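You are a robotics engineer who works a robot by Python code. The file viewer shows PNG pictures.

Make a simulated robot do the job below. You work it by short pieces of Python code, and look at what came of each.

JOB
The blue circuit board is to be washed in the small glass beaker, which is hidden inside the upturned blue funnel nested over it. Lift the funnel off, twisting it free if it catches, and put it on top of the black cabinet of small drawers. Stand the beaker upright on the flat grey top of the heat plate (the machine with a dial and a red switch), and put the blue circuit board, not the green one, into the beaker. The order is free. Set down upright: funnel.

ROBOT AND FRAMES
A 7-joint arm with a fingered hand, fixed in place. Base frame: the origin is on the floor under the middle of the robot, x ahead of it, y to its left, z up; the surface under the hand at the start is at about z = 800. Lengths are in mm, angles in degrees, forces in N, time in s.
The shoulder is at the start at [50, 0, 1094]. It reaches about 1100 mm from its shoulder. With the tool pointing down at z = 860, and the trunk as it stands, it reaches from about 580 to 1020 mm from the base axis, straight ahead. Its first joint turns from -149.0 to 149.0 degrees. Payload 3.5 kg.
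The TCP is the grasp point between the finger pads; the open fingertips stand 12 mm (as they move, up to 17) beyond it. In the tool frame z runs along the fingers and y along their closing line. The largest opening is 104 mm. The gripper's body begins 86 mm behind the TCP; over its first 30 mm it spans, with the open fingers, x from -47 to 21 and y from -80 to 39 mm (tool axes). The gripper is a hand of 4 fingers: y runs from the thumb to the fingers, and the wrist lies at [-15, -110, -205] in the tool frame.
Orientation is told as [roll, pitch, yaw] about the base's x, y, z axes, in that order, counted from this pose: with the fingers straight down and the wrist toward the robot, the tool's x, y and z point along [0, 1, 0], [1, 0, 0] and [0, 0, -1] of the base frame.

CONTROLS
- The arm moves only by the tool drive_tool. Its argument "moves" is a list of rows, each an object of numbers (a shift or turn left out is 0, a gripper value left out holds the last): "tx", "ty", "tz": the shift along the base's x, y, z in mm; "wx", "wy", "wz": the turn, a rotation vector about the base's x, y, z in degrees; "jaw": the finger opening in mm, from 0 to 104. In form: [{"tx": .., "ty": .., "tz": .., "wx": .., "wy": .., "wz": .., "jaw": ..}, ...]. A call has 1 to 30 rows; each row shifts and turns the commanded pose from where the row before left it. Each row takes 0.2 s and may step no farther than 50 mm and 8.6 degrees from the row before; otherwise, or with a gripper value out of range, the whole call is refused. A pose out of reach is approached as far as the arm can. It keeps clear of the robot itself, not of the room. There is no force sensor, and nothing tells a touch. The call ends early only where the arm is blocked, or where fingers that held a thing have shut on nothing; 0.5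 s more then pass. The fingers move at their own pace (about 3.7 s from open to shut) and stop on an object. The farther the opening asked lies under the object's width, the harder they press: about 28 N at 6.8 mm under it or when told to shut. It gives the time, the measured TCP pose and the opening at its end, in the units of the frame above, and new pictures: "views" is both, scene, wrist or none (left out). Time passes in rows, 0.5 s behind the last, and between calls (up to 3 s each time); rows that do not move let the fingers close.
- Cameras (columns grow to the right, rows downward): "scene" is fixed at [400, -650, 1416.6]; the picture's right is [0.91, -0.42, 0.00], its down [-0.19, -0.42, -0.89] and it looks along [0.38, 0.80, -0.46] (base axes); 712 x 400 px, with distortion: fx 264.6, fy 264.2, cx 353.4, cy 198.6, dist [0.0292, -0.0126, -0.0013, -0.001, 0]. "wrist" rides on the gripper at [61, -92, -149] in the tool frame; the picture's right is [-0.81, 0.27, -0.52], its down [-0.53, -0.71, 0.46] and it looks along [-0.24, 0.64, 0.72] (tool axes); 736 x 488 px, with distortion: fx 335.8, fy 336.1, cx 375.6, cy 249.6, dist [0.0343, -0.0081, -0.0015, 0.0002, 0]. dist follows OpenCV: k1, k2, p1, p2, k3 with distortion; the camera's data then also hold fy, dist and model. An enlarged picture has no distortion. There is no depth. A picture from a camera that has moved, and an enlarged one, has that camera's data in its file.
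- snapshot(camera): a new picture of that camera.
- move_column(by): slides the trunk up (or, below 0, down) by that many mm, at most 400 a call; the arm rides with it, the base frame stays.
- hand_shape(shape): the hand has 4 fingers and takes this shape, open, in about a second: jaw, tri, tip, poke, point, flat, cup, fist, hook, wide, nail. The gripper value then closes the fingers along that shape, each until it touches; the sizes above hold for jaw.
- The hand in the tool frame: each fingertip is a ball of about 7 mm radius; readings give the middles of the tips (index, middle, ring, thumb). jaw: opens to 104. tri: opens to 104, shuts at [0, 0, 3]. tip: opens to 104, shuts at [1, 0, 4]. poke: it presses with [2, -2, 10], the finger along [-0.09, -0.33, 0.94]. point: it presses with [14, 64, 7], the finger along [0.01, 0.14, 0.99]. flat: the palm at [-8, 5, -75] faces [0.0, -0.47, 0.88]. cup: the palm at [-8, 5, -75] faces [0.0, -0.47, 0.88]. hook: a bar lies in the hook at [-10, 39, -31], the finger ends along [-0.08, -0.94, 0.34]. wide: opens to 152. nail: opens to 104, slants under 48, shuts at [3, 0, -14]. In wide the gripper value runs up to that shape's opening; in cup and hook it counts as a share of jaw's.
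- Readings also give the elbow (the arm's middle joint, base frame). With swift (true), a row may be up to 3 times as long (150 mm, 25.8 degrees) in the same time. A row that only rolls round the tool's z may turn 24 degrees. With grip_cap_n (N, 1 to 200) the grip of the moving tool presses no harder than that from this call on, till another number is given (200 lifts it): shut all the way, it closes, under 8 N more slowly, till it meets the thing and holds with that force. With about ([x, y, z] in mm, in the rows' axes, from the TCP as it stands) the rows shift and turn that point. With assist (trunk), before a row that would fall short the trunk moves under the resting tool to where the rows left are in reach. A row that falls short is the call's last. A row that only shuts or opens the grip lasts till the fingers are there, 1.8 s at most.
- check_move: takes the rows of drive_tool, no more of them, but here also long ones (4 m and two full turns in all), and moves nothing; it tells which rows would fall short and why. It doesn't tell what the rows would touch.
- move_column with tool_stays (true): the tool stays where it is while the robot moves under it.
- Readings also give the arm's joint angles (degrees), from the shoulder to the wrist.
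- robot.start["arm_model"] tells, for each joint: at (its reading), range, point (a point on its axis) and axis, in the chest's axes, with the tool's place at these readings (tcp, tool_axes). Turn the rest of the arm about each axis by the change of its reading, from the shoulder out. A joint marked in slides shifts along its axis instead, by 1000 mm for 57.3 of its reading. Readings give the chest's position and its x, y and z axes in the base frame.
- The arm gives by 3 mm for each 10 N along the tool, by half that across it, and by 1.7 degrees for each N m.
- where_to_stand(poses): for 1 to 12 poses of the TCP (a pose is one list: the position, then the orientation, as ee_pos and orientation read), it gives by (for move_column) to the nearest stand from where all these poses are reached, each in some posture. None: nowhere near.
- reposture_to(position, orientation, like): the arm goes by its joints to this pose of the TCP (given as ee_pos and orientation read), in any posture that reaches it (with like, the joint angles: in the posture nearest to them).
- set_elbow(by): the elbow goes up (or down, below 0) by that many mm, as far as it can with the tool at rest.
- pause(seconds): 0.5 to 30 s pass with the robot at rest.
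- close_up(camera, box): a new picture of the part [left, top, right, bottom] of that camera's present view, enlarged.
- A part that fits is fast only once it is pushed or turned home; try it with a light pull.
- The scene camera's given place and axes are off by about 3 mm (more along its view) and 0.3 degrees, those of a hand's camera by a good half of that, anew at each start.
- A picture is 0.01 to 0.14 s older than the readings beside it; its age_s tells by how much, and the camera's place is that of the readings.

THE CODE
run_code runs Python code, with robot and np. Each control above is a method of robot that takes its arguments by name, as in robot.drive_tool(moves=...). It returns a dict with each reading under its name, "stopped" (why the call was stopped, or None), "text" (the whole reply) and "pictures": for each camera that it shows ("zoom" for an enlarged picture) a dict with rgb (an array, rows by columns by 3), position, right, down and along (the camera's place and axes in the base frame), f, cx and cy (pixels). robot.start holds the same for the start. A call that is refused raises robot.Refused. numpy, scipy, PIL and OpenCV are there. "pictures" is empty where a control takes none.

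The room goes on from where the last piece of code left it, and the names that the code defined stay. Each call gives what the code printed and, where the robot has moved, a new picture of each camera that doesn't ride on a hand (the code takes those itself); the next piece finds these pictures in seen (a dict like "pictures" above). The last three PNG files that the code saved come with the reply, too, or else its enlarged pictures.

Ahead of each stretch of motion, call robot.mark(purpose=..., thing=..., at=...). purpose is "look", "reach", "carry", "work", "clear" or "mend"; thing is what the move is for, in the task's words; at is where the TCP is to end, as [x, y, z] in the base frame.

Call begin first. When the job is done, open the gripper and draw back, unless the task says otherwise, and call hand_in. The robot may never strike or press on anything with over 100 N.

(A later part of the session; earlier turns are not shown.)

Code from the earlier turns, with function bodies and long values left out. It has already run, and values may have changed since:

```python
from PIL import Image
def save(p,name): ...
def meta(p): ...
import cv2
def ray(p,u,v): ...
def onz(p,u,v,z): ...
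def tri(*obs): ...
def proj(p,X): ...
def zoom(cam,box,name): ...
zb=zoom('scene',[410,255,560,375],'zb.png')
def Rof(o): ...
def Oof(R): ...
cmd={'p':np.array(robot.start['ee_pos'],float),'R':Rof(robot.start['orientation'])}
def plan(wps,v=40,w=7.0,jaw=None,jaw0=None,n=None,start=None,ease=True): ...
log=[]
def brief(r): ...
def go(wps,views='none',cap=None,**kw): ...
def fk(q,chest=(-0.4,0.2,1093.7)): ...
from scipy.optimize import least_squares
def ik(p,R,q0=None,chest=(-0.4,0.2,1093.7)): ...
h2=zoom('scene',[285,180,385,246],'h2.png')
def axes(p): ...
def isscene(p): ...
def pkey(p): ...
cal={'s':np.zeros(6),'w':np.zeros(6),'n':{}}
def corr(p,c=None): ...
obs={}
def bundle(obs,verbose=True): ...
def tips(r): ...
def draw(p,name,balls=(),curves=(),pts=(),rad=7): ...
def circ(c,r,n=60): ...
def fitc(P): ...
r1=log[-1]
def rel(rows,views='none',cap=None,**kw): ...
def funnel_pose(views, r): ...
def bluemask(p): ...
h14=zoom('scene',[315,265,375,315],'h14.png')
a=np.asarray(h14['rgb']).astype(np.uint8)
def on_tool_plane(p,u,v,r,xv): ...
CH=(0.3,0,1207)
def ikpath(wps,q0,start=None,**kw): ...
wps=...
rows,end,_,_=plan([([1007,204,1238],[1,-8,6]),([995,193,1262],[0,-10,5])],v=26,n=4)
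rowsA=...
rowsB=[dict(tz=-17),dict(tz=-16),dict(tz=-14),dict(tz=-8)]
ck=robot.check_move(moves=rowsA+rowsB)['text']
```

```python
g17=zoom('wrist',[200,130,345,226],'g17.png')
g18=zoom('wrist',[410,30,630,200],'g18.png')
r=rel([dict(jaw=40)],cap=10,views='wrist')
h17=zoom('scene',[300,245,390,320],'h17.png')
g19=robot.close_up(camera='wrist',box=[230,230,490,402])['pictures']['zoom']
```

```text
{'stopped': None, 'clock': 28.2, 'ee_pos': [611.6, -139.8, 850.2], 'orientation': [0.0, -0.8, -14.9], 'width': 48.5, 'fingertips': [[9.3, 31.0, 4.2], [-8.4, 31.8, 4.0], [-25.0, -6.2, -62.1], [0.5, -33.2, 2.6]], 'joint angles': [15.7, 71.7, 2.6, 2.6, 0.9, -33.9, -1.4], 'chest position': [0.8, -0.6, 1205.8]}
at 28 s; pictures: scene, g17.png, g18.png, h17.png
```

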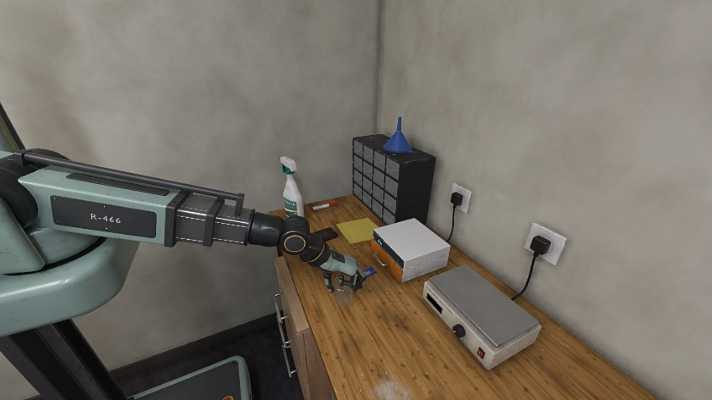

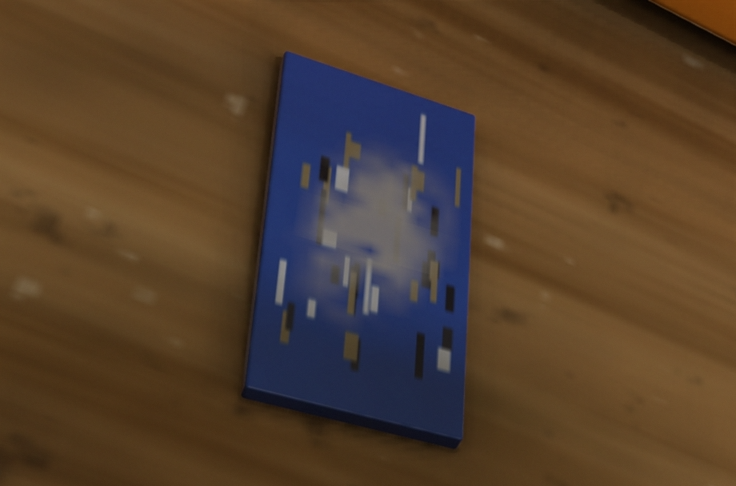

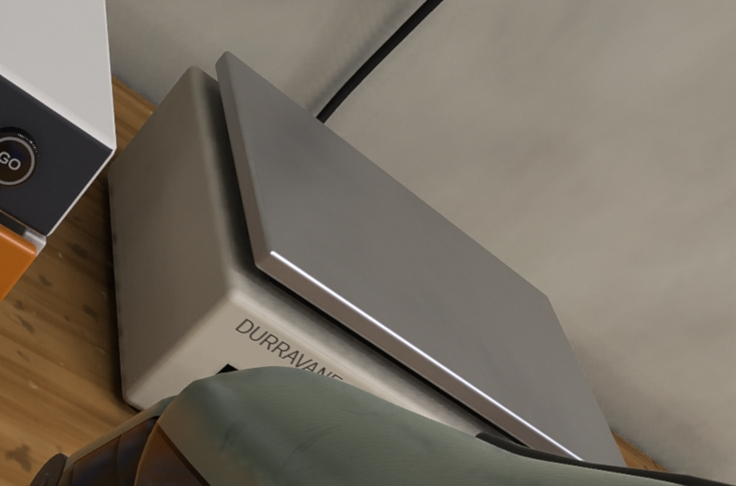

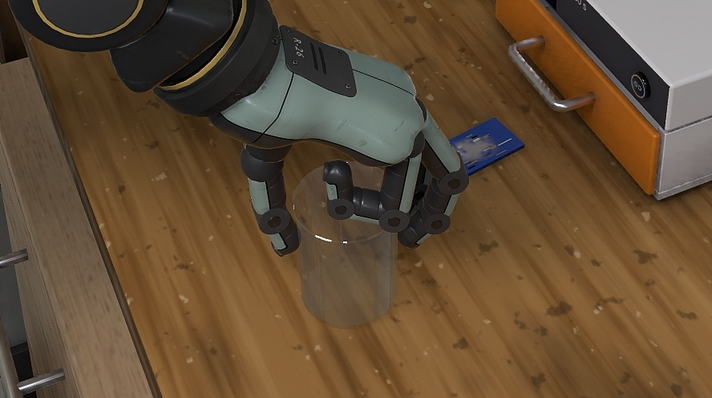

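```python
obs['bFL'].append((g17,285.5,52));obs['bFR'].append((g17,475.5,116));obs['bNR'].append((g17,462,439));obs['bNL'].append((g17,246.5,386.5))
obs['t1'].append((g17,237,104));obs['t2'].append((g17,494,243));obs['t3'].append((g17,618,202))
obs['pl0'].append((g18,272,251));obs['pl1'].append((g18,227,51));obs['pl2'].append((g18,548,296))
PT=bundle(obs)
def Rins(phi,tilt):
    # tool z towards azimuth phi, dipping by tilt; tool x (index side) down
    p,t=np.radians([phi,tilt]); z=np.array([np.cos(p)*np.cos(t),np.sin(p)*np.cos(t),-np.sin(t)]); y=np.array([-np.sin(p),np.cos(p),0]); return np.array([np.cross(y,z),y,z]).T
qp,ok=ik(np.array([700,-79,802.]),Rof([0,0,-80.6]),[0,75,3,-50,-80,110],CH) if False else ik(np.array([700,-79,802.]),Rof([0,0,-80.6]),[0,75,3,3,-50,-80,110],CH)
print('pick',qp,ok)
for phi in (-110,-90,-70,-50,-30):
    for tilt in (10,25):
        R=Rins(phi,tilt);p=np.array([900,-347,955.]);q,ok=ik(p,R,qp,CH);print(phi,tilt,q,ok,'wrist',(p+R@[-15,-110,-205]).round(0),'cam',(p+R@[61,-92,-149]).round(0))
```

```text
scene [ 0.82  0.84 -0.26  0.33  0.32  0.1 ] wrist [ 0.94 -1.4  -2.46 -0.1  -0.17  0.09]
[array([-0.2 , -0.2 , -0.36,  0.11, -0.12,  0.2 ]), array([-0.13,  0.31, -0.11, -0.11, -0.07, -0.05]), array([ 0.41, -0.17,  0.31, -0.02,  0.1 , -0.  ]), array([ 0.09,  0.15,  0.11, -0.04,  0.08, -0.08]), array([-0.09, -0.1 ,  0.  ,  0.03, -0.03,  0.01])]
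spot0 [1009.3  438.8 1103.4] [2.4 2.1 3. ] 0.3
spot1 [ 953.6  363.6 1103.2] [2.1 1.9 2.8] 0.2
spot2 [1051.1  363.4 1103.2] [2.3 1.9 2.8] 0.2
spot3 [1050.3  283.9 1103.1] [2.2 1.9 2.6] 0.3
spot4 [1005.3  246.  1103. ] [2.1 1.9 2.5] 0.1
spot5 [ 973.2  206.3 1103. ] [2.  1.9 2.4] 0.3
spot6 [ 960.2  166.1 1102.9] [2.  1.9 2.3] 0.1
spot7 [ 987.5  327.1 1103.1] [2.  1.8 2.7] 0.6
bFL [749.8 -54.6 804.5] [1.9 1.9 2.1] 0.6
bFR [754.9 -84.1 804.5] [1.9 1.9 2.1] 0.8
bNR [691.6 -94.4 805.2] [1.8 1.8 2.1] 0.7
bNL [686.9 -65.2 804.8] [1.9 1.8 2.1] 0.5
stem [ 610.8 -139.5  954.2] [1.7 1.8 1.9] 0.4
go [ 797.5 -134.6  873.9] [1.9 1.9 2.1] 0.3
zero [800.5 -12.9 867.7] [1.9 1.9 2.1] 0.7
gA [671.1  72.2 805. ] [1.9 1.8 2.4] 0.4
gB [640.   66.6 804.8] [1.9 1.8 2.4] 0.1
gC [649.6   7.8 807.2] [1.9 1.8 2.3] 0.4
uvFL [977.8  28.4 891.7] [2.3 2.1 2.4] 0.3
uvFR [ 980.1 -158.7  890.1] [2.2 2.1 2.3] 0.3
pl1 [ 970.  -236.   878.9] [2.2 2.1 2.1] 2.0
pl0 [ 831.7 -236.4  879.4] [2. 2. 2.] 1.4
pl2 [ 970.6 -455.1  879.7] [2.3 2.3 2.2] 0.3
t1 [738.1 -51.1 801.8] [2.  1.9 2.2] 0.5
t2 [733.6 -92.6 801.3] [2.  1.9 2.2] 0.4
t3 [ 753.5 -110.5  802. ] [2.1 1.9 2.2] 0.5
spot8 [ 999.3   95.5 1102.9] [1.9 2.  2.2] 0.6
pick [ -2.6  72.    7.1   7.1 -39.  -71.7  95.8] True
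-110 10 [  8.5  76.2  12.8  12.8 -88.  -63.1  17.5] True wrist [ 865. -122. 1005.] cam [ 867. -168.  921.]
-110 25 [  9.8  79.5  12.4  12.4 -73.3 -58.8  16.2] True wrist [ 858. -141. 1055.] cam [ 869. -164.  963.]
-90 10 [ 11.3  75.   10.9  10.9 -95.2 -41.   19.8] True wrist [ 790. -148. 1005.] cam [ 808. -190.  921.]
-90 25 [ 12.7  78.7  10.7  10.7 -72.3 -37.    8.3] True wrist [ 790. -168. 1055.] cam [ 808. -186.  963.]
-70 10 [  16.2   74.     9.6    9.6 -114.7  -17.9   34.2] True wrist [ 728. -197. 1005.] cam [ 760. -231.  921.]
-70 25 [ 17.5  78.    9.5   9.5 -56.2 -14.5 -14.6] True wrist [ 735. -216. 1055.] cam [ 759. -227.  963.]
-50 10 [  22.6   73.7    9.1    9.1 -230.6  -12.8  144.5] False wrist [ 688. -265. 1005.] cam [ 728. -286.  921.]
-50 25 [  23.3   77.9    9.3    9.3 -122.8   14.7   44.8] True wrist [ 700. -280. 1055.] cam [ 726. -283.  963.]
-30 10 [ 28.9  74.1   9.7   9.7 -81.7  36.3 -10. ] True wrist [ 672. -343. 1005.] cam [ 718. -348.  921.]
-30 25 [  28.9   78.2    9.9    9.9 -107.1   37.9   21.8] True wrist [ 690. -353. 1055.] cam [ 715. -346.  963.]
at 28 s; pictures: none, as the robot has not moved
```

```python
robot.mark(purpose='carry',thing='small glass beaker',at=[900,-346,928])
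print(cmd['p'])
rowsA,endA,pp,_=plan([([622,-146,893],None),([720,-217,962],[0,-1,-18]),([850,-310,966],[0,-1,-21]),([900,-346,942],[0,-1,-22])],v=32)
rowsB=[dict(tz=-6),dict(tz=-4),dict(tz=-2.2)]
ck=robot.check_move(moves=rowsA+rowsB)['text'];print(len(rowsA),ck)
if ck.startswith('every'):
    r=rel(rowsA+rowsB,views='wrist'); save(r['pictures']['wrist'],'w20.png')
    g20=zoom('wrist',[230,230,490,402],'g20.png')
    h20=zoom('scene',[430,235,550,345],'h20.png')
    Image.fromarray(np.vstack([g19['rgb'],g20['rgb']]).astype(np.uint8)).save('g20.png')
```

```text
[ 614.  -139.7  850. ]
15 every row is in reach
fingertips at the last pose, as now bent (base frame): [[931.0, -350.0, 925.0], [925.0, -367.0, 925.0], [883.0, -367.0, 990.0], [868.0, -334.0, 925.0]]
{'stopped': None, 'clock': 32.2, 'ee_pos': [899.0, -346.6, 927.6], 'orientation': [-0.3, -0.9, -21.7], 'width': 48.3, 'fingertips': [[9.1, 30.1, 3.5], [-8.4, 31.8, 4.0], [-25.1, -3.9, -66.1], [-0.8, -32.9, 2.5]], 'joint angles': [23.3, 84.7, 11.7, 11.7, 0.9, -46.7, -2.1], 'chest position': [1.3, -1.0, 1205.8]}
at 32 s; pictures: scene, w20.png, h20.png, g20.png
```

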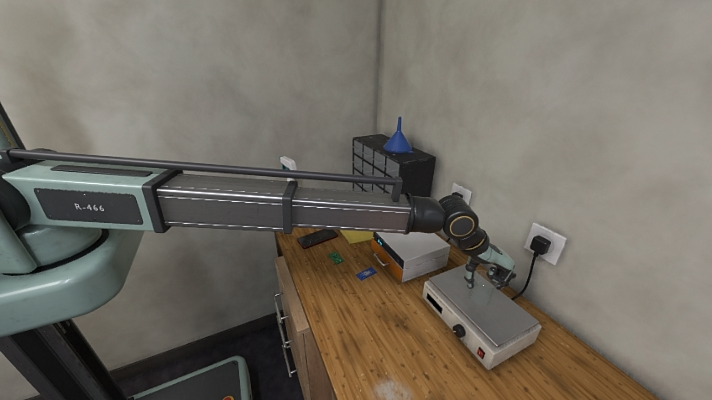

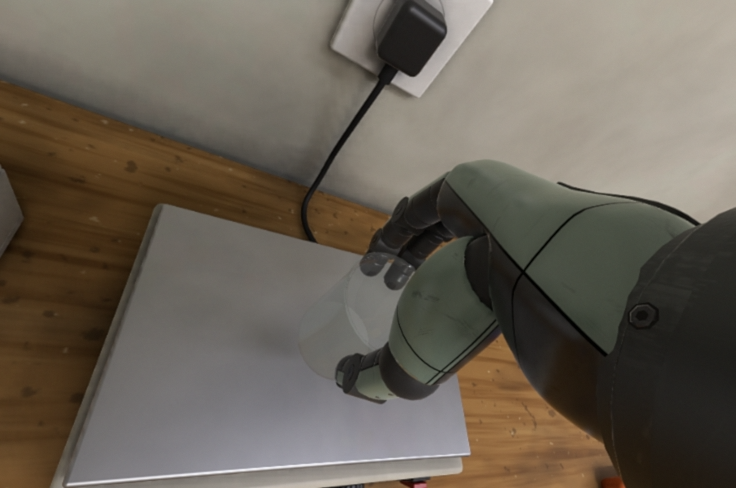

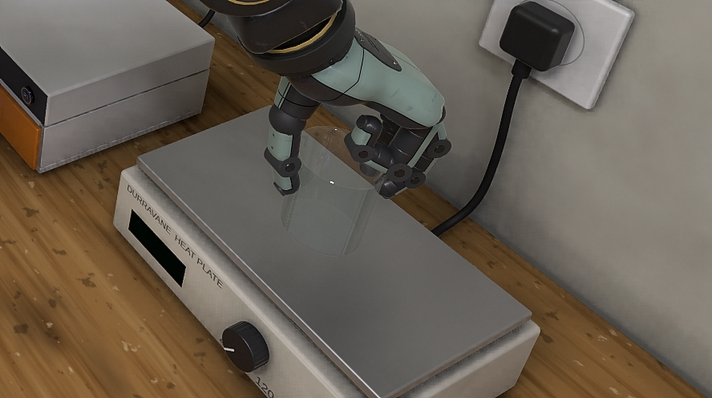

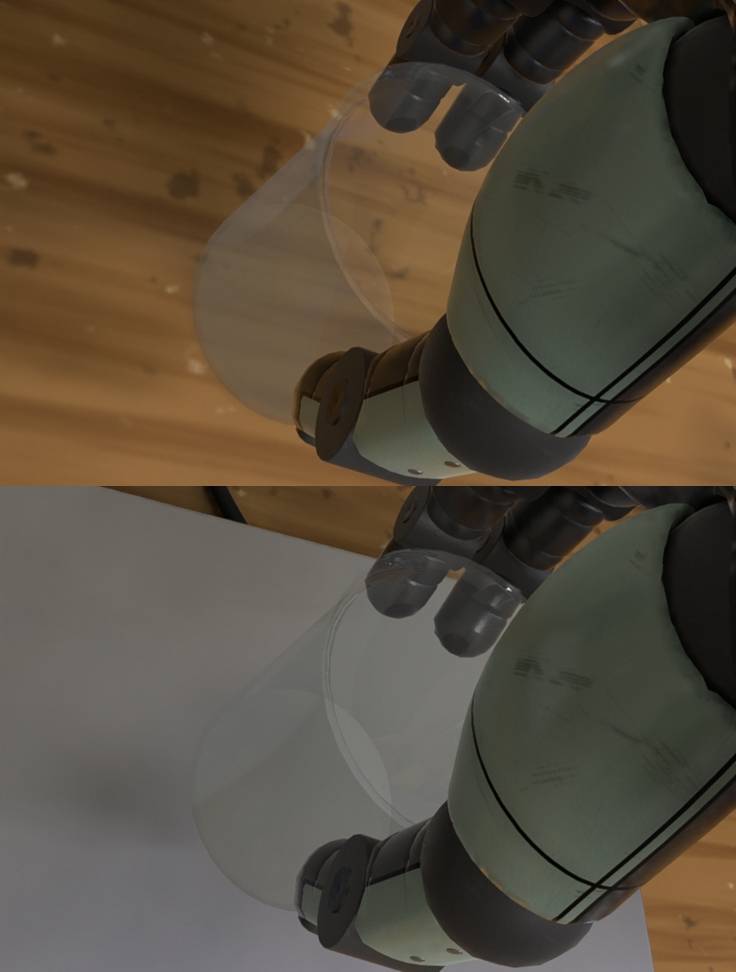

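```python
g21=zoom('wrist',[40,190,490,488],'g21.png')
h21=zoom('scene',[455,265,510,315],'h21.png')
a=np.asarray(h21['rgb']).astype(float);Image.fromarray(np.clip((a-110)*3.5+128,0,255).astype(np.uint8)).save('h21.png')
for z in (876,878,880,882):
    print(z,fitc([onz(corr(g20),u,v-486,z) for u,v in [(192,790),(200,838),(228,880),(265,903),(387,785),(372,745),(340,708),(280,688),(207,735)]]))
```

```text
876 (array([ 902.4, -350.5]), np.float64(25.9), np.float64(0.5))
878 (array([ 901.7, -349.6]), np.float64(25.6), np.float64(0.5))
880 (array([ 901.1, -348.6]), np.float64(25.4), np.float64(0.5))
882 (array([ 900.4, -347.7]), np.float64(25.1), np.float64(0.5))
at 32 s; pictures: g21.png, h21.png
```

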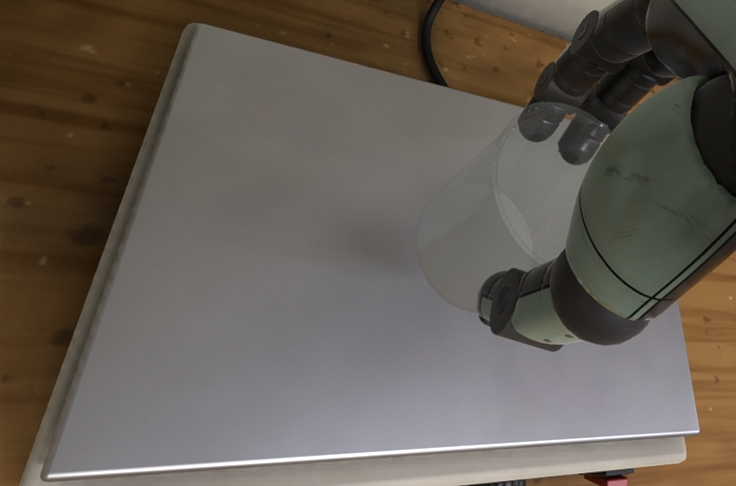

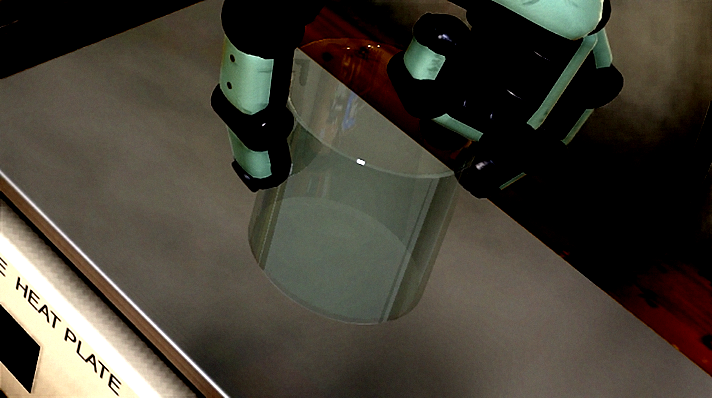

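```python
bs=[(248,235),(256,262),(285,295),(325,317),(365,324),(398,318),(416,301),(270,205),(300,196),(350,207),(395,237)]
for z in (876,878,880,882):
    print(z,fitc([onz(corr(h21),*u,z) for u in bs[:7]]),fitc([onz(corr(h21),*u,z) for u in bs]))
print(tri((corr(g21),47,474),(corr(zb),173,79)),tri((corr(g21),199,23),(corr(zb),294,31)),tri((corr(g21),698,431),(corr(zb),396,301)))
```

```text
876 (array([ 906.1, -344. ]), np.float64(25.5), np.float64(0.3)) (array([ 906.8, -343.6]), np.float64(26.0), np.float64(0.6))
878 (array([ 904.3, -345.1]), np.float64(25.4), np.float64(0.3)) (array([ 904.9, -344.7]), np.float64(25.9), np.float64(0.6))
880 (array([ 902.4, -346.3]), np.float64(25.4), np.float64(0.3)) (array([ 903. , -345.8]), np.float64(25.8), np.float64(0.6))
882 (array([ 900.5, -347.4]), np.float64(25.3), np.float64(0.3)) (array([ 901.1, -347. ]), np.float64(25.7), np.float64(0.6))
(array([ 833.1, -235.8,  877.1]), [0.1, 0.1]) (array([ 971.6, -235.1,  877.3]), [0.4, 0.4]) (array([ 832.9, -454.4,  877.5]), [0.2, 0.2])
at 32 s; pictures: none, as the robot has not moved
```

```python
a=np.asarray(g19['rgb']).astype(float);b=np.asarray(g20['rgb']).astype(float)
def enh(a): 
    g=a[...,2]; g=g-cv2.GaussianBlur(g,(0,0),12); return np.clip(128+g*9,0,255).astype(np.uint8)
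Image.fromarray(np.hstack([enh(a)[:,150:550],enh(b)[:,150:550]])).save('e.png')
Image.fromarray(enh(np.asarray(h14['rgb']).astype(float))).save('e2.png')
for z in (800,802,804,806):
    print(z,fitc([onz(corr(g19),*u,z) for u in [(192,305),(200,352),(228,395),(265,417),(393,305),(380,262),(345,222),(280,203),(207,250)]]),
      fitc([onz(corr(h14),*u,z) for u in [(274,280),(283,305),(305,323),(340,332),(380,324),(405,305),(416,278)]]))
```

```text
800 (array([ 614.1, -143. ]), np.float64(26.1), np.float64(0.4)) (array([ 613.4, -136.9]), np.float64(26.1), np.float64(0.1))
802 (array([ 613.4, -142.2]), np.float64(25.8), np.float64(0.4)) (array([ 612.7, -138.5]), np.float64(26.0), np.float64(0.1))
804 (array([ 612.6, -141.3]), np.float64(25.6), np.float64(0.4)) (array([ 612. , -140.2]), np.float64(25.9), np.float64(0.1))
806 (array([ 611.8, -140.4]), np.float64(25.3), np.float64(0.4)) (array([ 611.3, -141.9]), np.float64(25.9), np.float64(0.1))
at 32 s; pictures: e.png, e2.png
```

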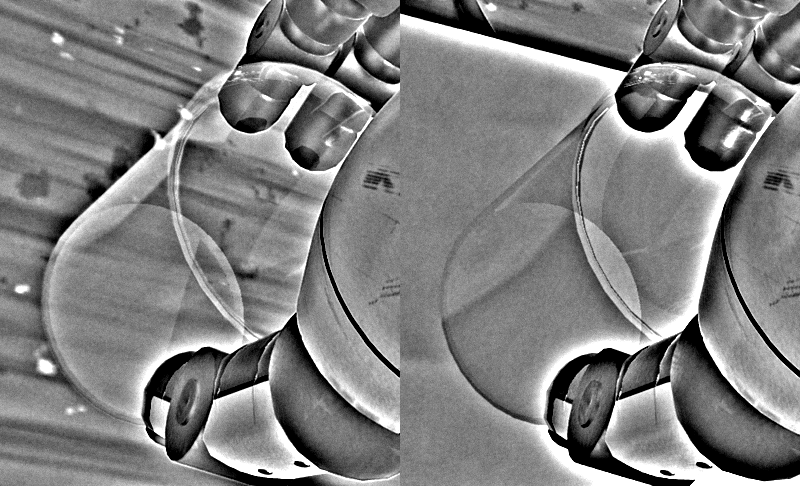

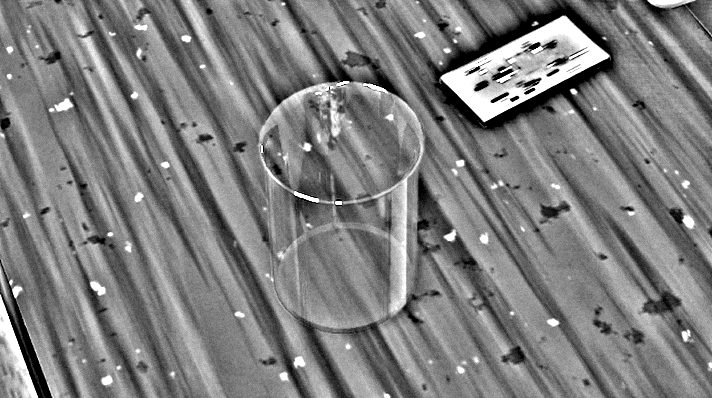

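```python
r=rel([dict(tz=-1.2)])
robot.mark(purpose='clear',thing='small glass beaker',at=[880,-318,1000])
rows,_,pp,_=plan([([899,-345,962],None),([880,-318,1000],[0,0,-28])],v=26)
print(pp.round(0))
r=rel([dict(jaw=78)]+rows,views='wrist'); save(r['pictures']['wrist'],'w22.png')
h22=zoom('scene',[455,265,510,315],'h22.png')
```

```text
{'stopped': None, 'clock': 32.8, 'ee_pos': [898.3, -347.5, 928.2], 'orientation': [-0.3, -0.9, -21.7], 'width': 48.3, 'fingertips': [[9.1, 30.1, 3.5], [-8.4, 31.8, 4.0], [-25.1, -3.9, -66.1], [-0.8, -32.9, 2.5]], 'joint angles': [23.3, 84.6, 11.6, 11.6, 0.9, -46.6, -2.1], 'chest position': [1.3, -1.0, 1205.8]}
[[ 900. -346.  929.]
 [ 900. -346.  939.]
 [ 899. -345.  959.]
 [ 895. -339.  979.]
 [ 886. -326.  994.]
 [ 880. -318. 1000.]]
{'stopped': None, 'clock': 35.5, 'ee_pos': [875.6, -318.1, 999.1], 'orientation': [-0.3, 0.0, -27.9], 'width': 78.7, 'fingertips': [[8.6, 45.9, 3.7], [-9.6, 45.4, 4.1], [-25.0, -7.2, -56.1], [-0.5, -47.5, 3.0]], 'joint angles': [21.1, 89.8, 10.7, 10.7, -5.4, -53.0, 8.5], 'chest position': [1.2, -0.9, 1205.8]}
at 36 s; pictures: scene, w22.png, h22.png
```

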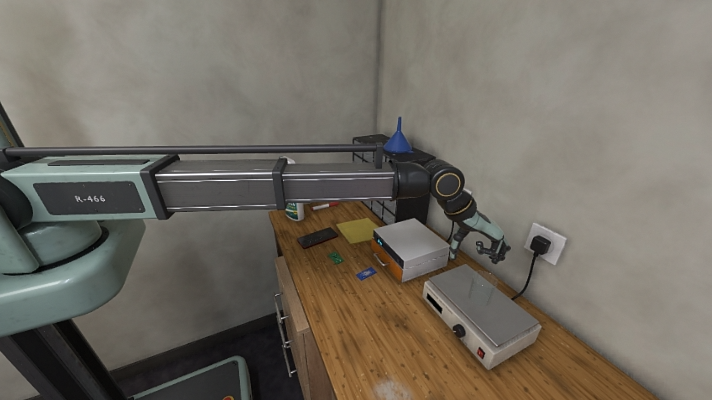

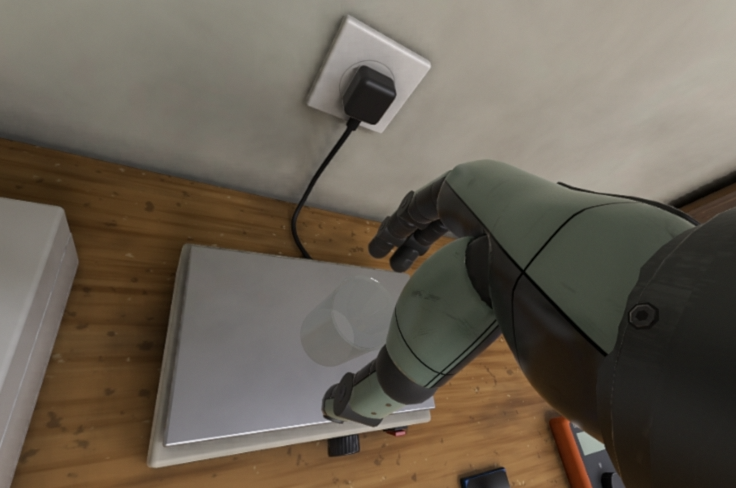

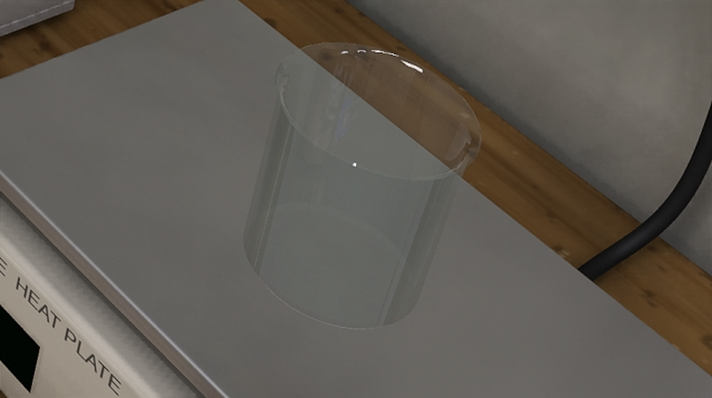

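```python
g22=robot.close_up(camera='wrist',box=[270,255,450,375])['pictures']['zoom']
robot.mark(purpose='reach',thing='blue circuit board',at=[701,-79,808])
wps=[([780,-210,975],[0,0,-52]),([710,-100,900],[0,0,-77]),([701,-79,838],[0,0,-80.6])]
rows,_,pp,_=plan(wps,v=34,w=6);ck=robot.check_move(moves=rows)['text'];print(len(rows),ck)
if ck.startswith('every'):
    r=robot.hand_shape(shape='nail');brief(r)
    r=go(wps,v=34,w=6,jaw=40,views='wrist'); save(r['pictures']['wrist'],'w23.png')
    g23=zoom('wrist',[260,230,450,390],'g23.png')
    h23=zoom('scene',[330,235,400,290],'h23.png');print(tips(r))
```

```text
13 every row is in reach
fingertips at the last pose, as now bent (base frame): [[716.0, -123.0, 833.0], [698.0, -126.0, 833.0], [674.0, -77.0, 893.0], [692.0, -33.0, 834.0]]
{'stopped': None, 'clock': 36.4, 'ee_pos': [875.6, -318.0, 998.9], 'orientation': [-0.3, 0.0, -27.9], 'width': 95.0, 'fingertips': [[0.7, 53.9, 4.4], [-9.4, -3.7, -41.8], [-25.0, -7.2, -56.1], [-0.1, -58.4, 1.9]], 'joint angles': [21.1, 89.8, 10.7, 10.7, -5.3, -53.0, 8.5], 'chest position': [1.2, -0.9, 1205.8]}
{'stopped': None, 'clock': 40.0, 'ee_pos': [696.8, -78.5, 837.0], 'orientation': [-0.3, -0.2, -80.3], 'width': 40.5, 'fingertips': [[2.3, 28.0, -13.8], [-9.1, -3.5, -46.6], [-25.2, -7.3, -55.8], [1.4, -28.0, -14.7]], 'joint angles': [-2.6, 75.0, 6.8, 6.8, -38.6, -74.2, 93.5], 'chest position': [1.0, -0.4, 1205.8]}
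[[ 703.84787497 -105.65239408  850.88542236]
 [ 687.45358491  -76.38167993  883.63450702]
 [ 670.98574267  -75.30861062  892.90535889]
 [ 693.52951914  -50.60106764  851.5946404 ]]
at 40 s; pictures: scene, w23.png, g23.png, h23.png
```

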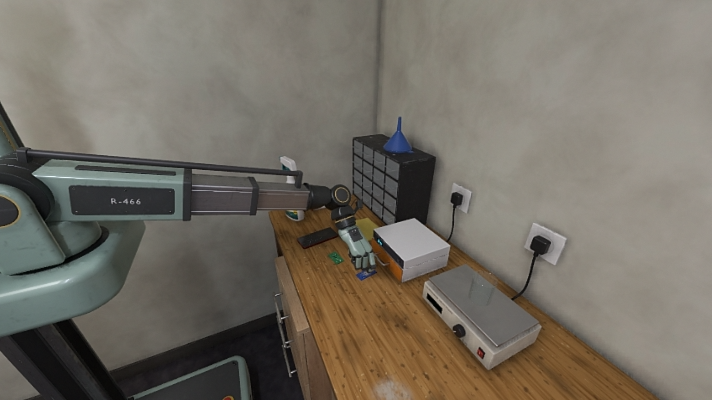

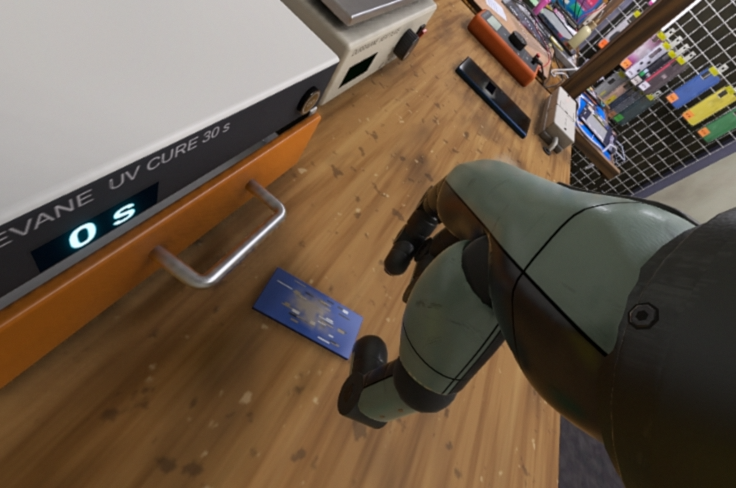

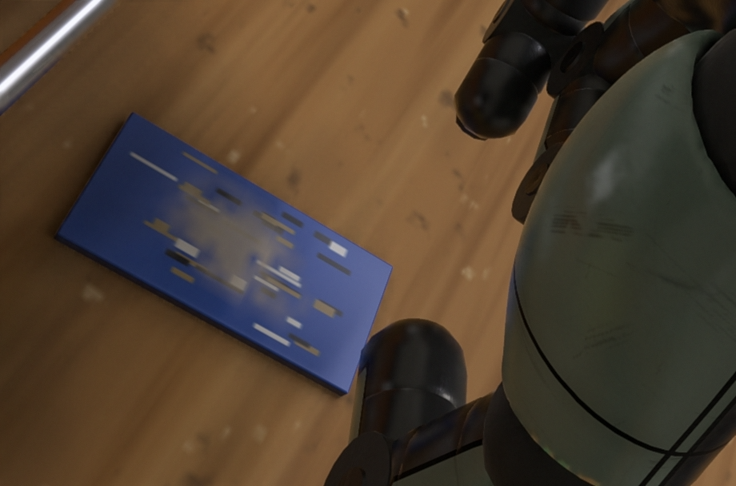

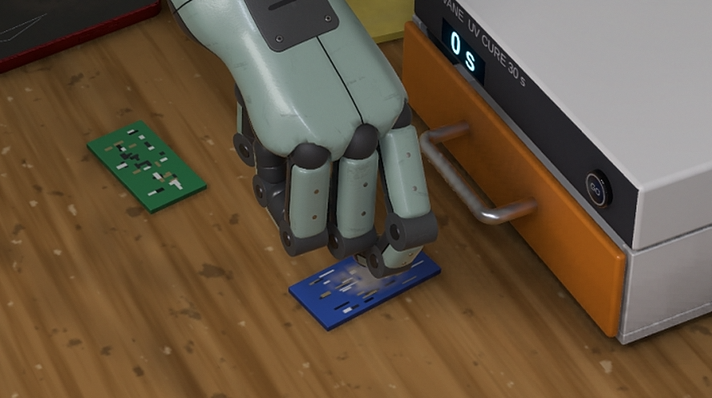

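```python
r23=log[-1]
obs['bFL'].append((g23,56,234));obs['bFR'].append((g23,132.5,112));obs['bNR'].append((g23,393,266));obs['bNL'].append((g23,347,391))
obs['t1'].append((g23,92,293));obs['t2'].append((g23,234,157));obs['t3'].append((g23,207,42))
PT=bundle(obs,verbose=False);print(cal)
for k in('bFL','bFR','bNR','bNL','t1','t2','t3','pl0','spot4'):print(k,PT[k].round(1))
def to_tool(X,p,r):
    # world point (bundle frame) -> tool frame, through the camera of that pose
    q=corr(p);c=axes(q).T@(np.array(X)-q['position'])
    q0=corr(p,{'s':cal['s'],'w':cal['w'],'n':{}});Xw=q0['position']+axes(q0)@c
    return Rof(r['orientation']).T@(Xw-np.array(r['ee_pos']))
for k in('bFL','bFR','bNR','bNL','t1','t2','t3'):print(k,to_tool(PT[k],g23,r23).round(1))
q0=corr(g23,{'s':cal['s'],'w':cal['w'],'n':{}})
print(proj(q0,tips(r23)[[0,3]]),proj(g23,tips(r23)[[0,3]]))
draw(g23,'g23.png',balls=tips(r23)[[0,3]],curves=[[PT[k] for k in('bFL','bFR','bNR','bNL')]])
draw(h23,'h23.png',balls=tips(r23)[[0,3]],curves=[[PT[k] for k in('bFL','bFR','bNR','bNL')]])
P,Rm,_=fk(r23['joint angles'],r23['chest position']);print(P,Oof(Rm))
```

```text
{'s': array([ 1.35047123,  1.93526463, -2.40785107,  0.30634069,  0.36551194,  0.1152465 ]), 'w': array([ 2.51666703, -0.65747017, -1.61508152, -0.14870941, -0.15026195,  0.10108899]), 'n': {(np.float64(504.7), np.float64(-51.2), np.float64(1177.2)): array([-0.2087954 , -0.19587036, -0.30801795,  0.11041122, -0.12190025,  0.19890519]), (np.float64(517.9), np.float64(-52.5), np.float64(1057.6)): array([-0.14950192,  0.33891243, -0.0885395 , -0.12680225, -0.08085788, -0.05980149]), (np.float64(536.9), np.float64(-56.2), np.float64(997.6)): array([ 0.40149868, -0.12926726,  0.41353863, -0.03298932,  0.09033379, -0.01773204]), (np.float64(683.2), np.float64(178.6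), np.float64(1490.1)): array([ 0.06607055,  0.12596256,  0.09919925, -0.02026494,  0.073085  , -0.06749089]), (np.float64(746.3), np.float64(22.8), np.float64(986.1)): array([ 0.09220905, -0.02607384, -0.12060002, -0.00368954,  0.02410632,  0.01950727]), (np.float64(891.1), np.float64(253.2), np.float64(1353.6)): array([-0.08611255, -0.10126296,  0.01935422,  0.03526003, -0.03084089,  0.0132952 ])}}
bFL [750.2 -56.7 803.5]
bFR [755.1 -86.2 803.7]
bNR [691.9 -96.6 804.2]
bNL [687.2 -67.4 803.8]
t1 [738.3 -53.2 801. ]
t2 [733.3 -94.7 801.1]
t3 [ 753.5 -112.8  801.4]
pl0 [ 831.9 -238.9  878.7]
spot4 [1006.1  244.  1102.3]
bFL [ 56.5 -12.6  33.3]
bFR [56.4 17.3 33.2]
bNR [-7.6 17.  33.1]
bNL [ -7.4 -12.7  33.3]
t1 [ 45.4 -18.1  35.9]
t2 [33.5 21.9 36. ]
t3 [50.4 43.2 35.7]
[[489.66398687 113.91851536]
 [410.02482913 391.0611021 ]] [[500.92217212 113.63659154]
 [423.2505616  393.12367136]]
[698.05193762 -80.08942378 836.19095334] [ -0.39383654  -0.13222128 -80.4095426 ]
at 40 s; pictures: g23.png, h23.png
```

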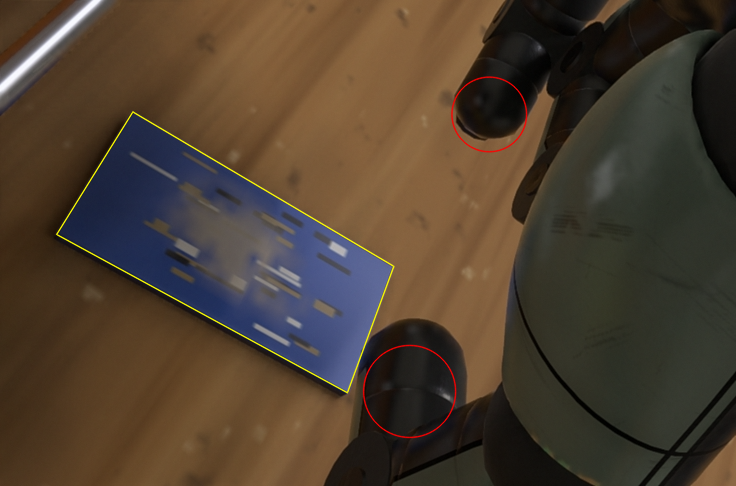

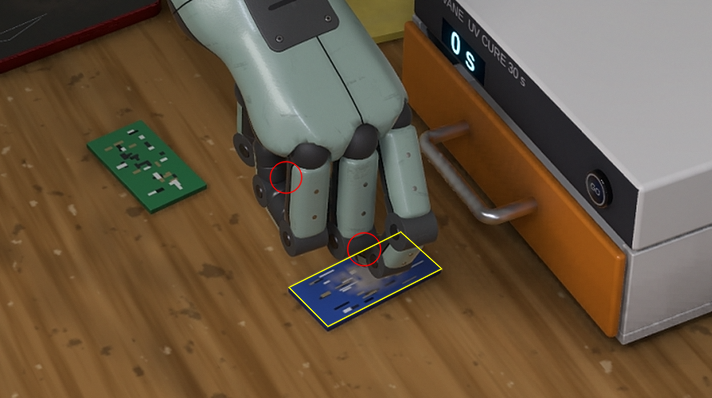

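```python
robot.mark(purpose='reach',thing='blue circuit board',at=[700,-79,795])
d=Rof(r23['orientation'])@np.array([2.0,1.2,0])
r=rel([dict(tx=d[0]*.5,ty=d[1]*.5,tz=-10),dict(tx=d[0]*.5,ty=d[1]*.5,tz=-13),dict(tz=-9),dict(tz=-4)],views='wrist');r24=r
g24=zoom('wrist',[260,210,450,370],'g24.png')
h24=zoom('scene',[335,245,400,290],'h24.png');print(tips(r))
```

```text
{'stopped': None, 'clock': 41.2, 'ee_pos': [701.3, -79.5, 799.3], 'orientation': [-0.3, -0.2, -80.3], 'width': 40.5, 'fingertips': [[2.3, 28.0, -13.8], [-9.1, -3.5, -46.6], [-25.2, -7.3, -55.8], [1.4, -28.0, -14.7]], 'joint angles': [-2.5, 71.9, 7.2, 7.2, -39.2, -71.6, 95.4], 'chest position': [1.0, -0.4, 1205.8]}
[[ 708.34787497 -106.65239408  813.18542236]
 [ 691.95358491  -77.38167993  845.93450702]
 [ 675.48574267  -76.30861062  855.20535889]
 [ 698.02951914  -51.60106764  813.8946404 ]]
at 41 s; pictures: scene, g24.png, h24.png
```

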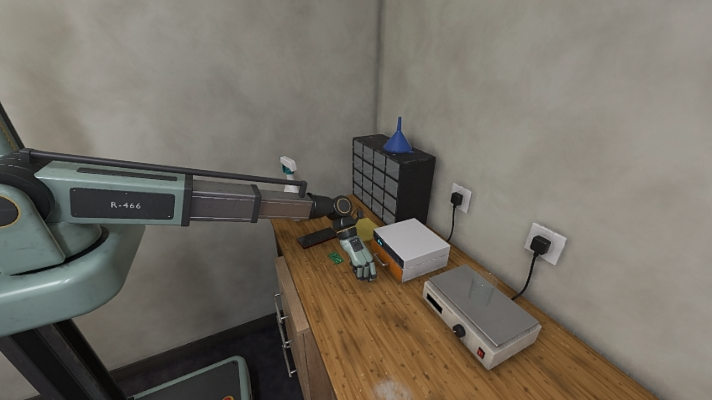

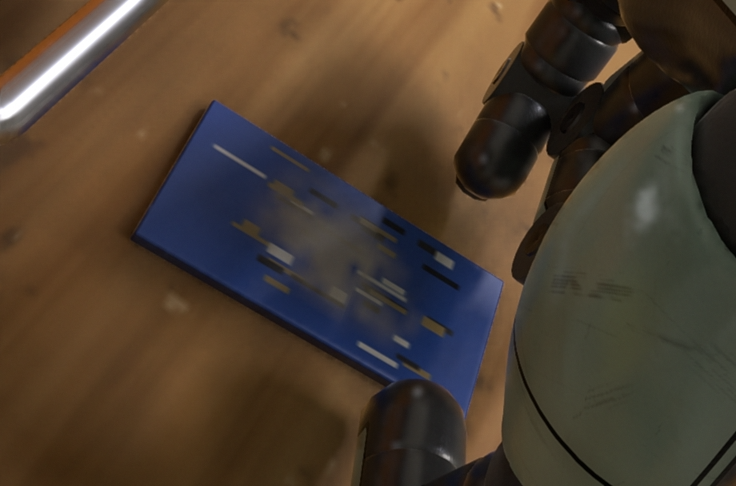

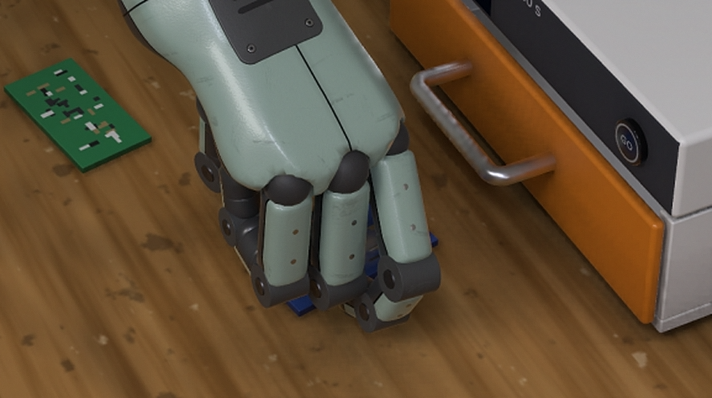

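```python
obs['bFL'].append((g24,133,236));obs['bFR'].append((g24,213.5,100));obs['bNR'].append((g24,504,281))
obs['t1'].append((g24,176,303));obs['t2'].append((g24,326,156));obs['t3'].append((g24,292,30))
PT=bundle(obs,verbose=False);print(cal['w'],cal['s'])
for k in('bFL','bFR','bNR','bNL','t1','t2','t3'):print(k,PT[k].round(1),to_tool(PT[k],g24,r24).round(1))
g25=zoom('wrist',[340,230,462,311],'g25.png')
h25=zoom('scene',[352,265,382,288],'h25.png')
a=np.asarray(h25['rgb']).astype(np.uint8);Image.fromarray(cv2.resize(np.clip(a[130:280,260:460]*1.8,0,255).astype(np.uint8),None,fx=4,fy=4,interpolation=cv2.INTER_CUBIC)).save('h25.png')
```

```text
[ 2.2728336  -0.3420769  -2.17763486 -0.16699433 -0.14379361  0.11123679] [ 0.79976119  1.95514971 -2.40295951  0.3124453   0.35444409  0.14173415]
bFL [749.3 -56.5 803.6] [ 50.5 -14.4  -4.7]
bFR [754.2 -86.  803.9] [50.4 15.6 -4.8]
bNR [691.1 -96.4 804.4] [-13.6  15.1  -5.1]
bNL [686.3 -67.1 804.1] [-13.4 -14.5  -4.9]
t1 [737.4 -53.  801.3] [ 39.4 -19.8  -2.3]
t2 [732.3 -94.4 801.4] [27.4 20.1 -2.2]
t3 [ 752.5 -112.4  801.8] [44.2 41.3 -2.6]
at 41 s; pictures: g25.png, h25.png
```

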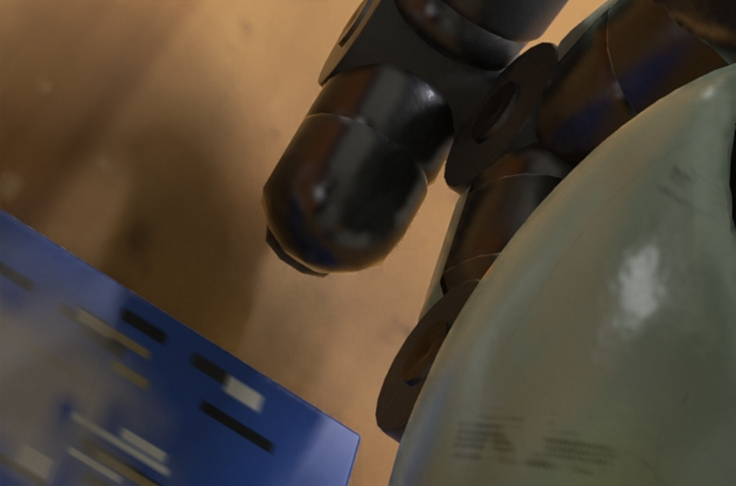

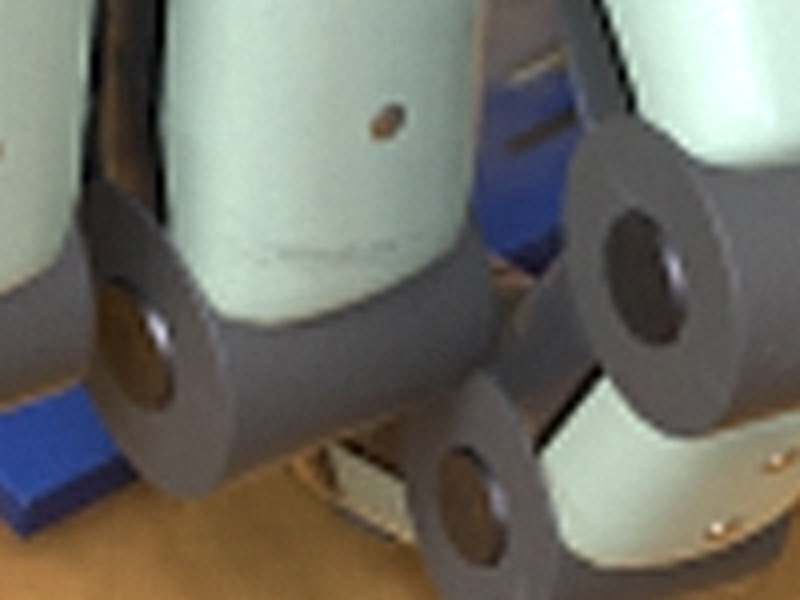

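```python
r=rel([dict(tx=-2.5,ty=-0.4,tz=-2.5),dict(tz=-2.2)],views='wrist');r26=r
g26=zoom('wrist',[260,210,450,370],'g26.png')
def track(pa,pb,pts,hw=22,sr=45):
    A=cv2.cvtColor(np.asarray(pa['rgb']).astype(np.uint8),cv2.COLOR_RGB2LAB);Bm=cv2.cvtColor(np.asarray(pb['rgb']).astype(np.uint8),cv2.COLOR_RGB2LAB);out=[]
    for u,v in pts:
        iu,iv=int(round(u)),int(round(v));T=A[iv-hw:iv+hw+1,iu-hw:iu+hw+1];x0=max(0,iu-hw-sr);y0=max(0,iv-hw-sr)
        m=cv2.matchTemplate(Bm[y0:iv+hw+sr+1,x0:iu+hw+sr+1],T,cv2.TM_CCOEFF_NORMED);j,i=np.unravel_index(m.argmax(),m.shape)
        dx=dy=0
        if 0<i<m.shape[1]-1 and 0<j<m.shape[0]-1:
            dx=(m[j,i-1]-m[j,i+1])/(2*(m[j,i-1]-2*m[j,i]+m[j,i+1]));dy=(m[j-1,i]-m[j+1,i])/(2*(m[j-1,i]-2*m[j,i]+m[j+1,i]))
        out.append((x0+i+hw+dx+u-iu,y0+j+hw+dy+v-iv))
    return np.array(out)
names=['bFL','bFR','bNR','t1','t2','t3'];p24=[(133,236),(213.5,100),(504,281),(176,303),(326,156),(292,30)]
def shift_since24(p):
    uv=track(g24,p,p24);q=corr(g24);X=np.array([onz(q,*u,PT[k][2]) for u,k in zip(p24,names)])
    s=least_squares(lambda t:(proj(q,X-t)-uv).ravel(),np.zeros(3),loss='soft_l1');return s.x.round(2),s.fun.round(1)
print(shift_since24(g26))
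```

```text
{'stopped': None, 'clock': 41.9, 'ee_pos': [700.9, -79.9, 796.9], 'orientation': [-0.3, -0.1, -80.3], 'width': 40.5, 'fingertips': [[2.3, 28.0, -13.8], [-9.1, -3.5, -46.6], [-25.2, -7.3, -55.8], [1.4, -28.0, -14.7]], 'joint angles': [-2.5, 71.6, 7.2, 7.2, -39.2, -71.4, 95.5], 'chest position': [1.0, -0.4, 1205.8]}
(array([-1.31,  0.2 , -2.38]), array([ 0.5,  0.3, -0.3,  1.8,  1.5, -8.1,  0.2, -0.2, -1.5,  1.1, -0.5, -3.5]))
at 42 s; pictures: scene, g26.png
```

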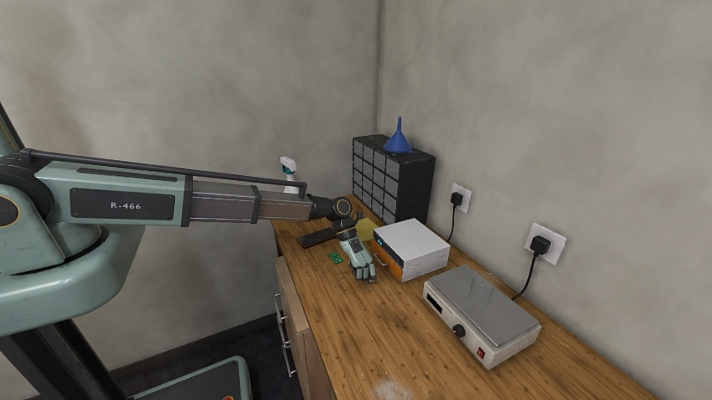

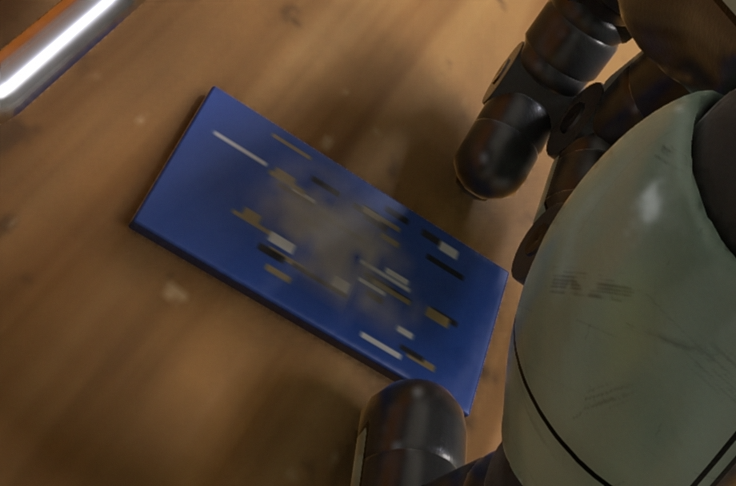

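```python
g27=zoom('wrist',[340,230,462,311],'g27.png')
r=rel([dict(jaw=0)],cap=5,views='wrist');r28=r
g28=zoom('wrist',[260,210,450,370],'g28.png')
h28=zoom('scene',[335,245,400,290],'h28.png')
```

```text
{'stopped': None, 'clock': 44.4, 'ee_pos': [700.9, -80.0, 796.8], 'orientation': [-0.3, -0.1, -80.3], 'width': 0.0, 'fingertips': [[4.4, 4.5, -14.0], [-8.7, -3.6, -48.7], [-25.1, -7.2, -56.9], [1.8, -8.3, -15.3]], 'joint angles': [-2.5, 71.6, 7.2, 7.2, -39.2, -71.4, 95.5], 'chest position': [1.0, -0.4, 1205.8]}
at 44 s; pictures: scene, g27.png, g28.png, h28.png
```

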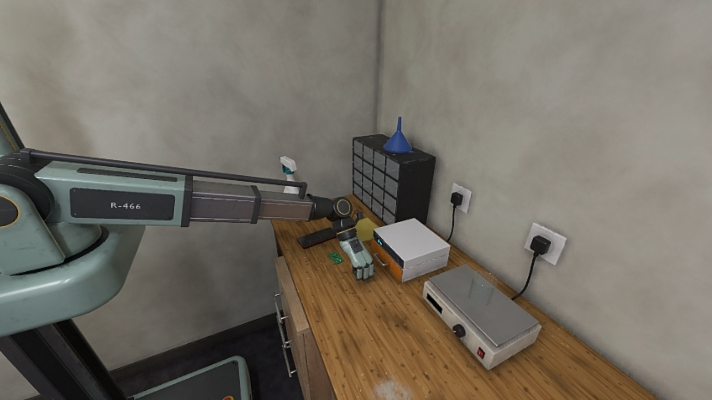

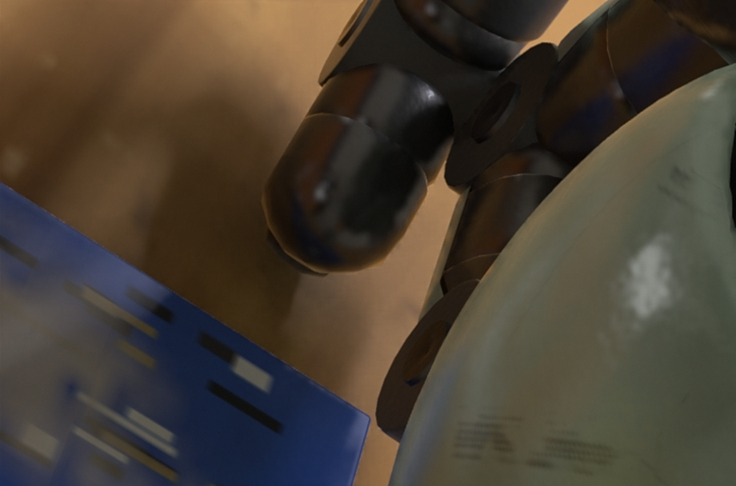

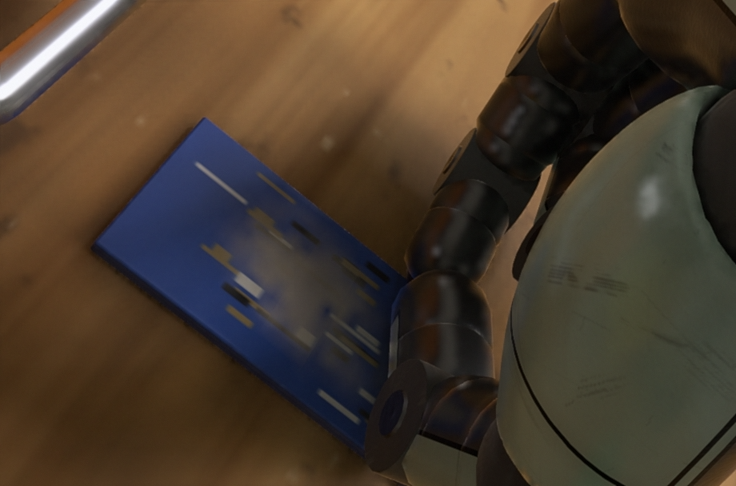

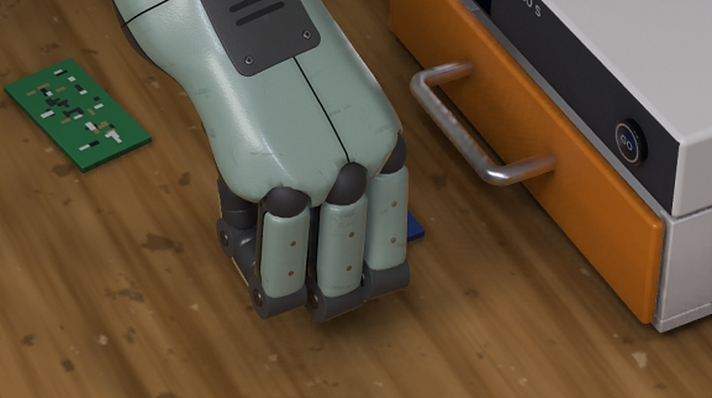

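```python
def tool_ray(p,u,v,r):
    q0=corr(p,{'s':cal['s'],'w':cal['w'],'n':{}});o,d=ray(q0,u,v);Rm=Rof(r['orientation'])
    return Rm.T@(o-np.array(r['ee_pos'])),Rm.T@d
def tool_on(p,u,v,r,ax,val):
    o,d=tool_ray(p,u,v,r);return (o+d*(val-o[ax])/d[ax]).round(1)
for z in (-6,-7.2,-8.5):
    Q=[tool_on(g26,*u,r26,2,z) for u in[(130,223),(213,86),(509.5,269),(468,414)]];print(z,Q,np.linalg.norm(Q[1]-Q[2]),np.linalg.norm(Q[0]-Q[3]))
print(np.linalg.norm(PT['bFR']-PT['bNR']),np.linalg.norm(PT['bFL']-PT['bNL']))
print([tool_on(g28,*u,r28,2,-7.2) for u in[(94,245),(204,117),(365,448),(405,278)]])
print('index ball',tool_on(g27,345,192,r26,0,2.3),'nail',tool_on(g27,267,238,r26,0,6),tool_on(g27,320,275,r26,0,-1.5),'dip',tool_on(g26,503,72,r26,0,11),tool_on(h24,366,312,r24,0,-5.5))
print('thumb ball',tool_on(g26,413,431,r26,0,1.4),tool_on(g28,443,320,r28,0,1.8),'ip',tool_on(g28,396,410,r28,0,11.5))
print(track(g25,g27,[(290,250),(345,120),(350,30)],hw=25,sr=6),track(g24,g26,[(400,395),(440,395),(420,450)],hw=22,sr=6))
g29=zoom('wrist',[320,270,450,390],'g29.png')
a=np.asarray(g29['rgb']).astype(float);Image.fromarray(np.clip(255*(a/255)**0.55,0,255).astype(np.uint8)).save('g29.png')
```

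```text
-6 [array([ 50.8, -13.8,  -6. ]), array([50.6, 16.9, -6. ]), array([-14.3,  17.3,  -6. ]), array([-14.1, -13.4,  -6. ])] 64.90123265393348 64.90123265393346
-7.2 [array([ 50.9, -14.5,  -7.2]), array([50.7, 16. , -7.2]), array([-13.7,  16.4,  -7.2]), array([-13.5, -14. ,  -7.2])] 64.4012422240441 64.40194096453926
-8.5 [array([ 51. , -15.2,  -8.5]), array([50.8, 15. , -8.5]), array([-13. ,  15.4,  -8.5]), array([-12.8, -14.7,  -8.5])] 63.80125390617334 63.80195921756635
63.98119482407459 63.91122952208127
[array([ 53.8, -20.6,  -7.2]), array([49.3,  9.4, -7.2]), array([  2.2, -28.1,  -7.2]), array([ 5.4,  2.6, -7.2])]
index ball [  2.3  24.9 -21.7] nail [  6.   19.7 -16.5] [ -1.5  21.9 -13.4] dip [ 11.   32.3 -33.2] [ -5.5  43.5 -22.5]
thumb ball [  1.4 -28.2 -20.9] [  1.8  -8.8 -20.1] ip [ 11.5 -34.4 -36.5]
[[290.14793737 249.89215007]
 [345.30295384 120.11142276]
 [350.013946    30.03649121]] [[406.         389.        ]
 [439.94448742 395.22640266]
 [420.04113823 450.01088085]]
at 44 s; pictures: g29.png
```

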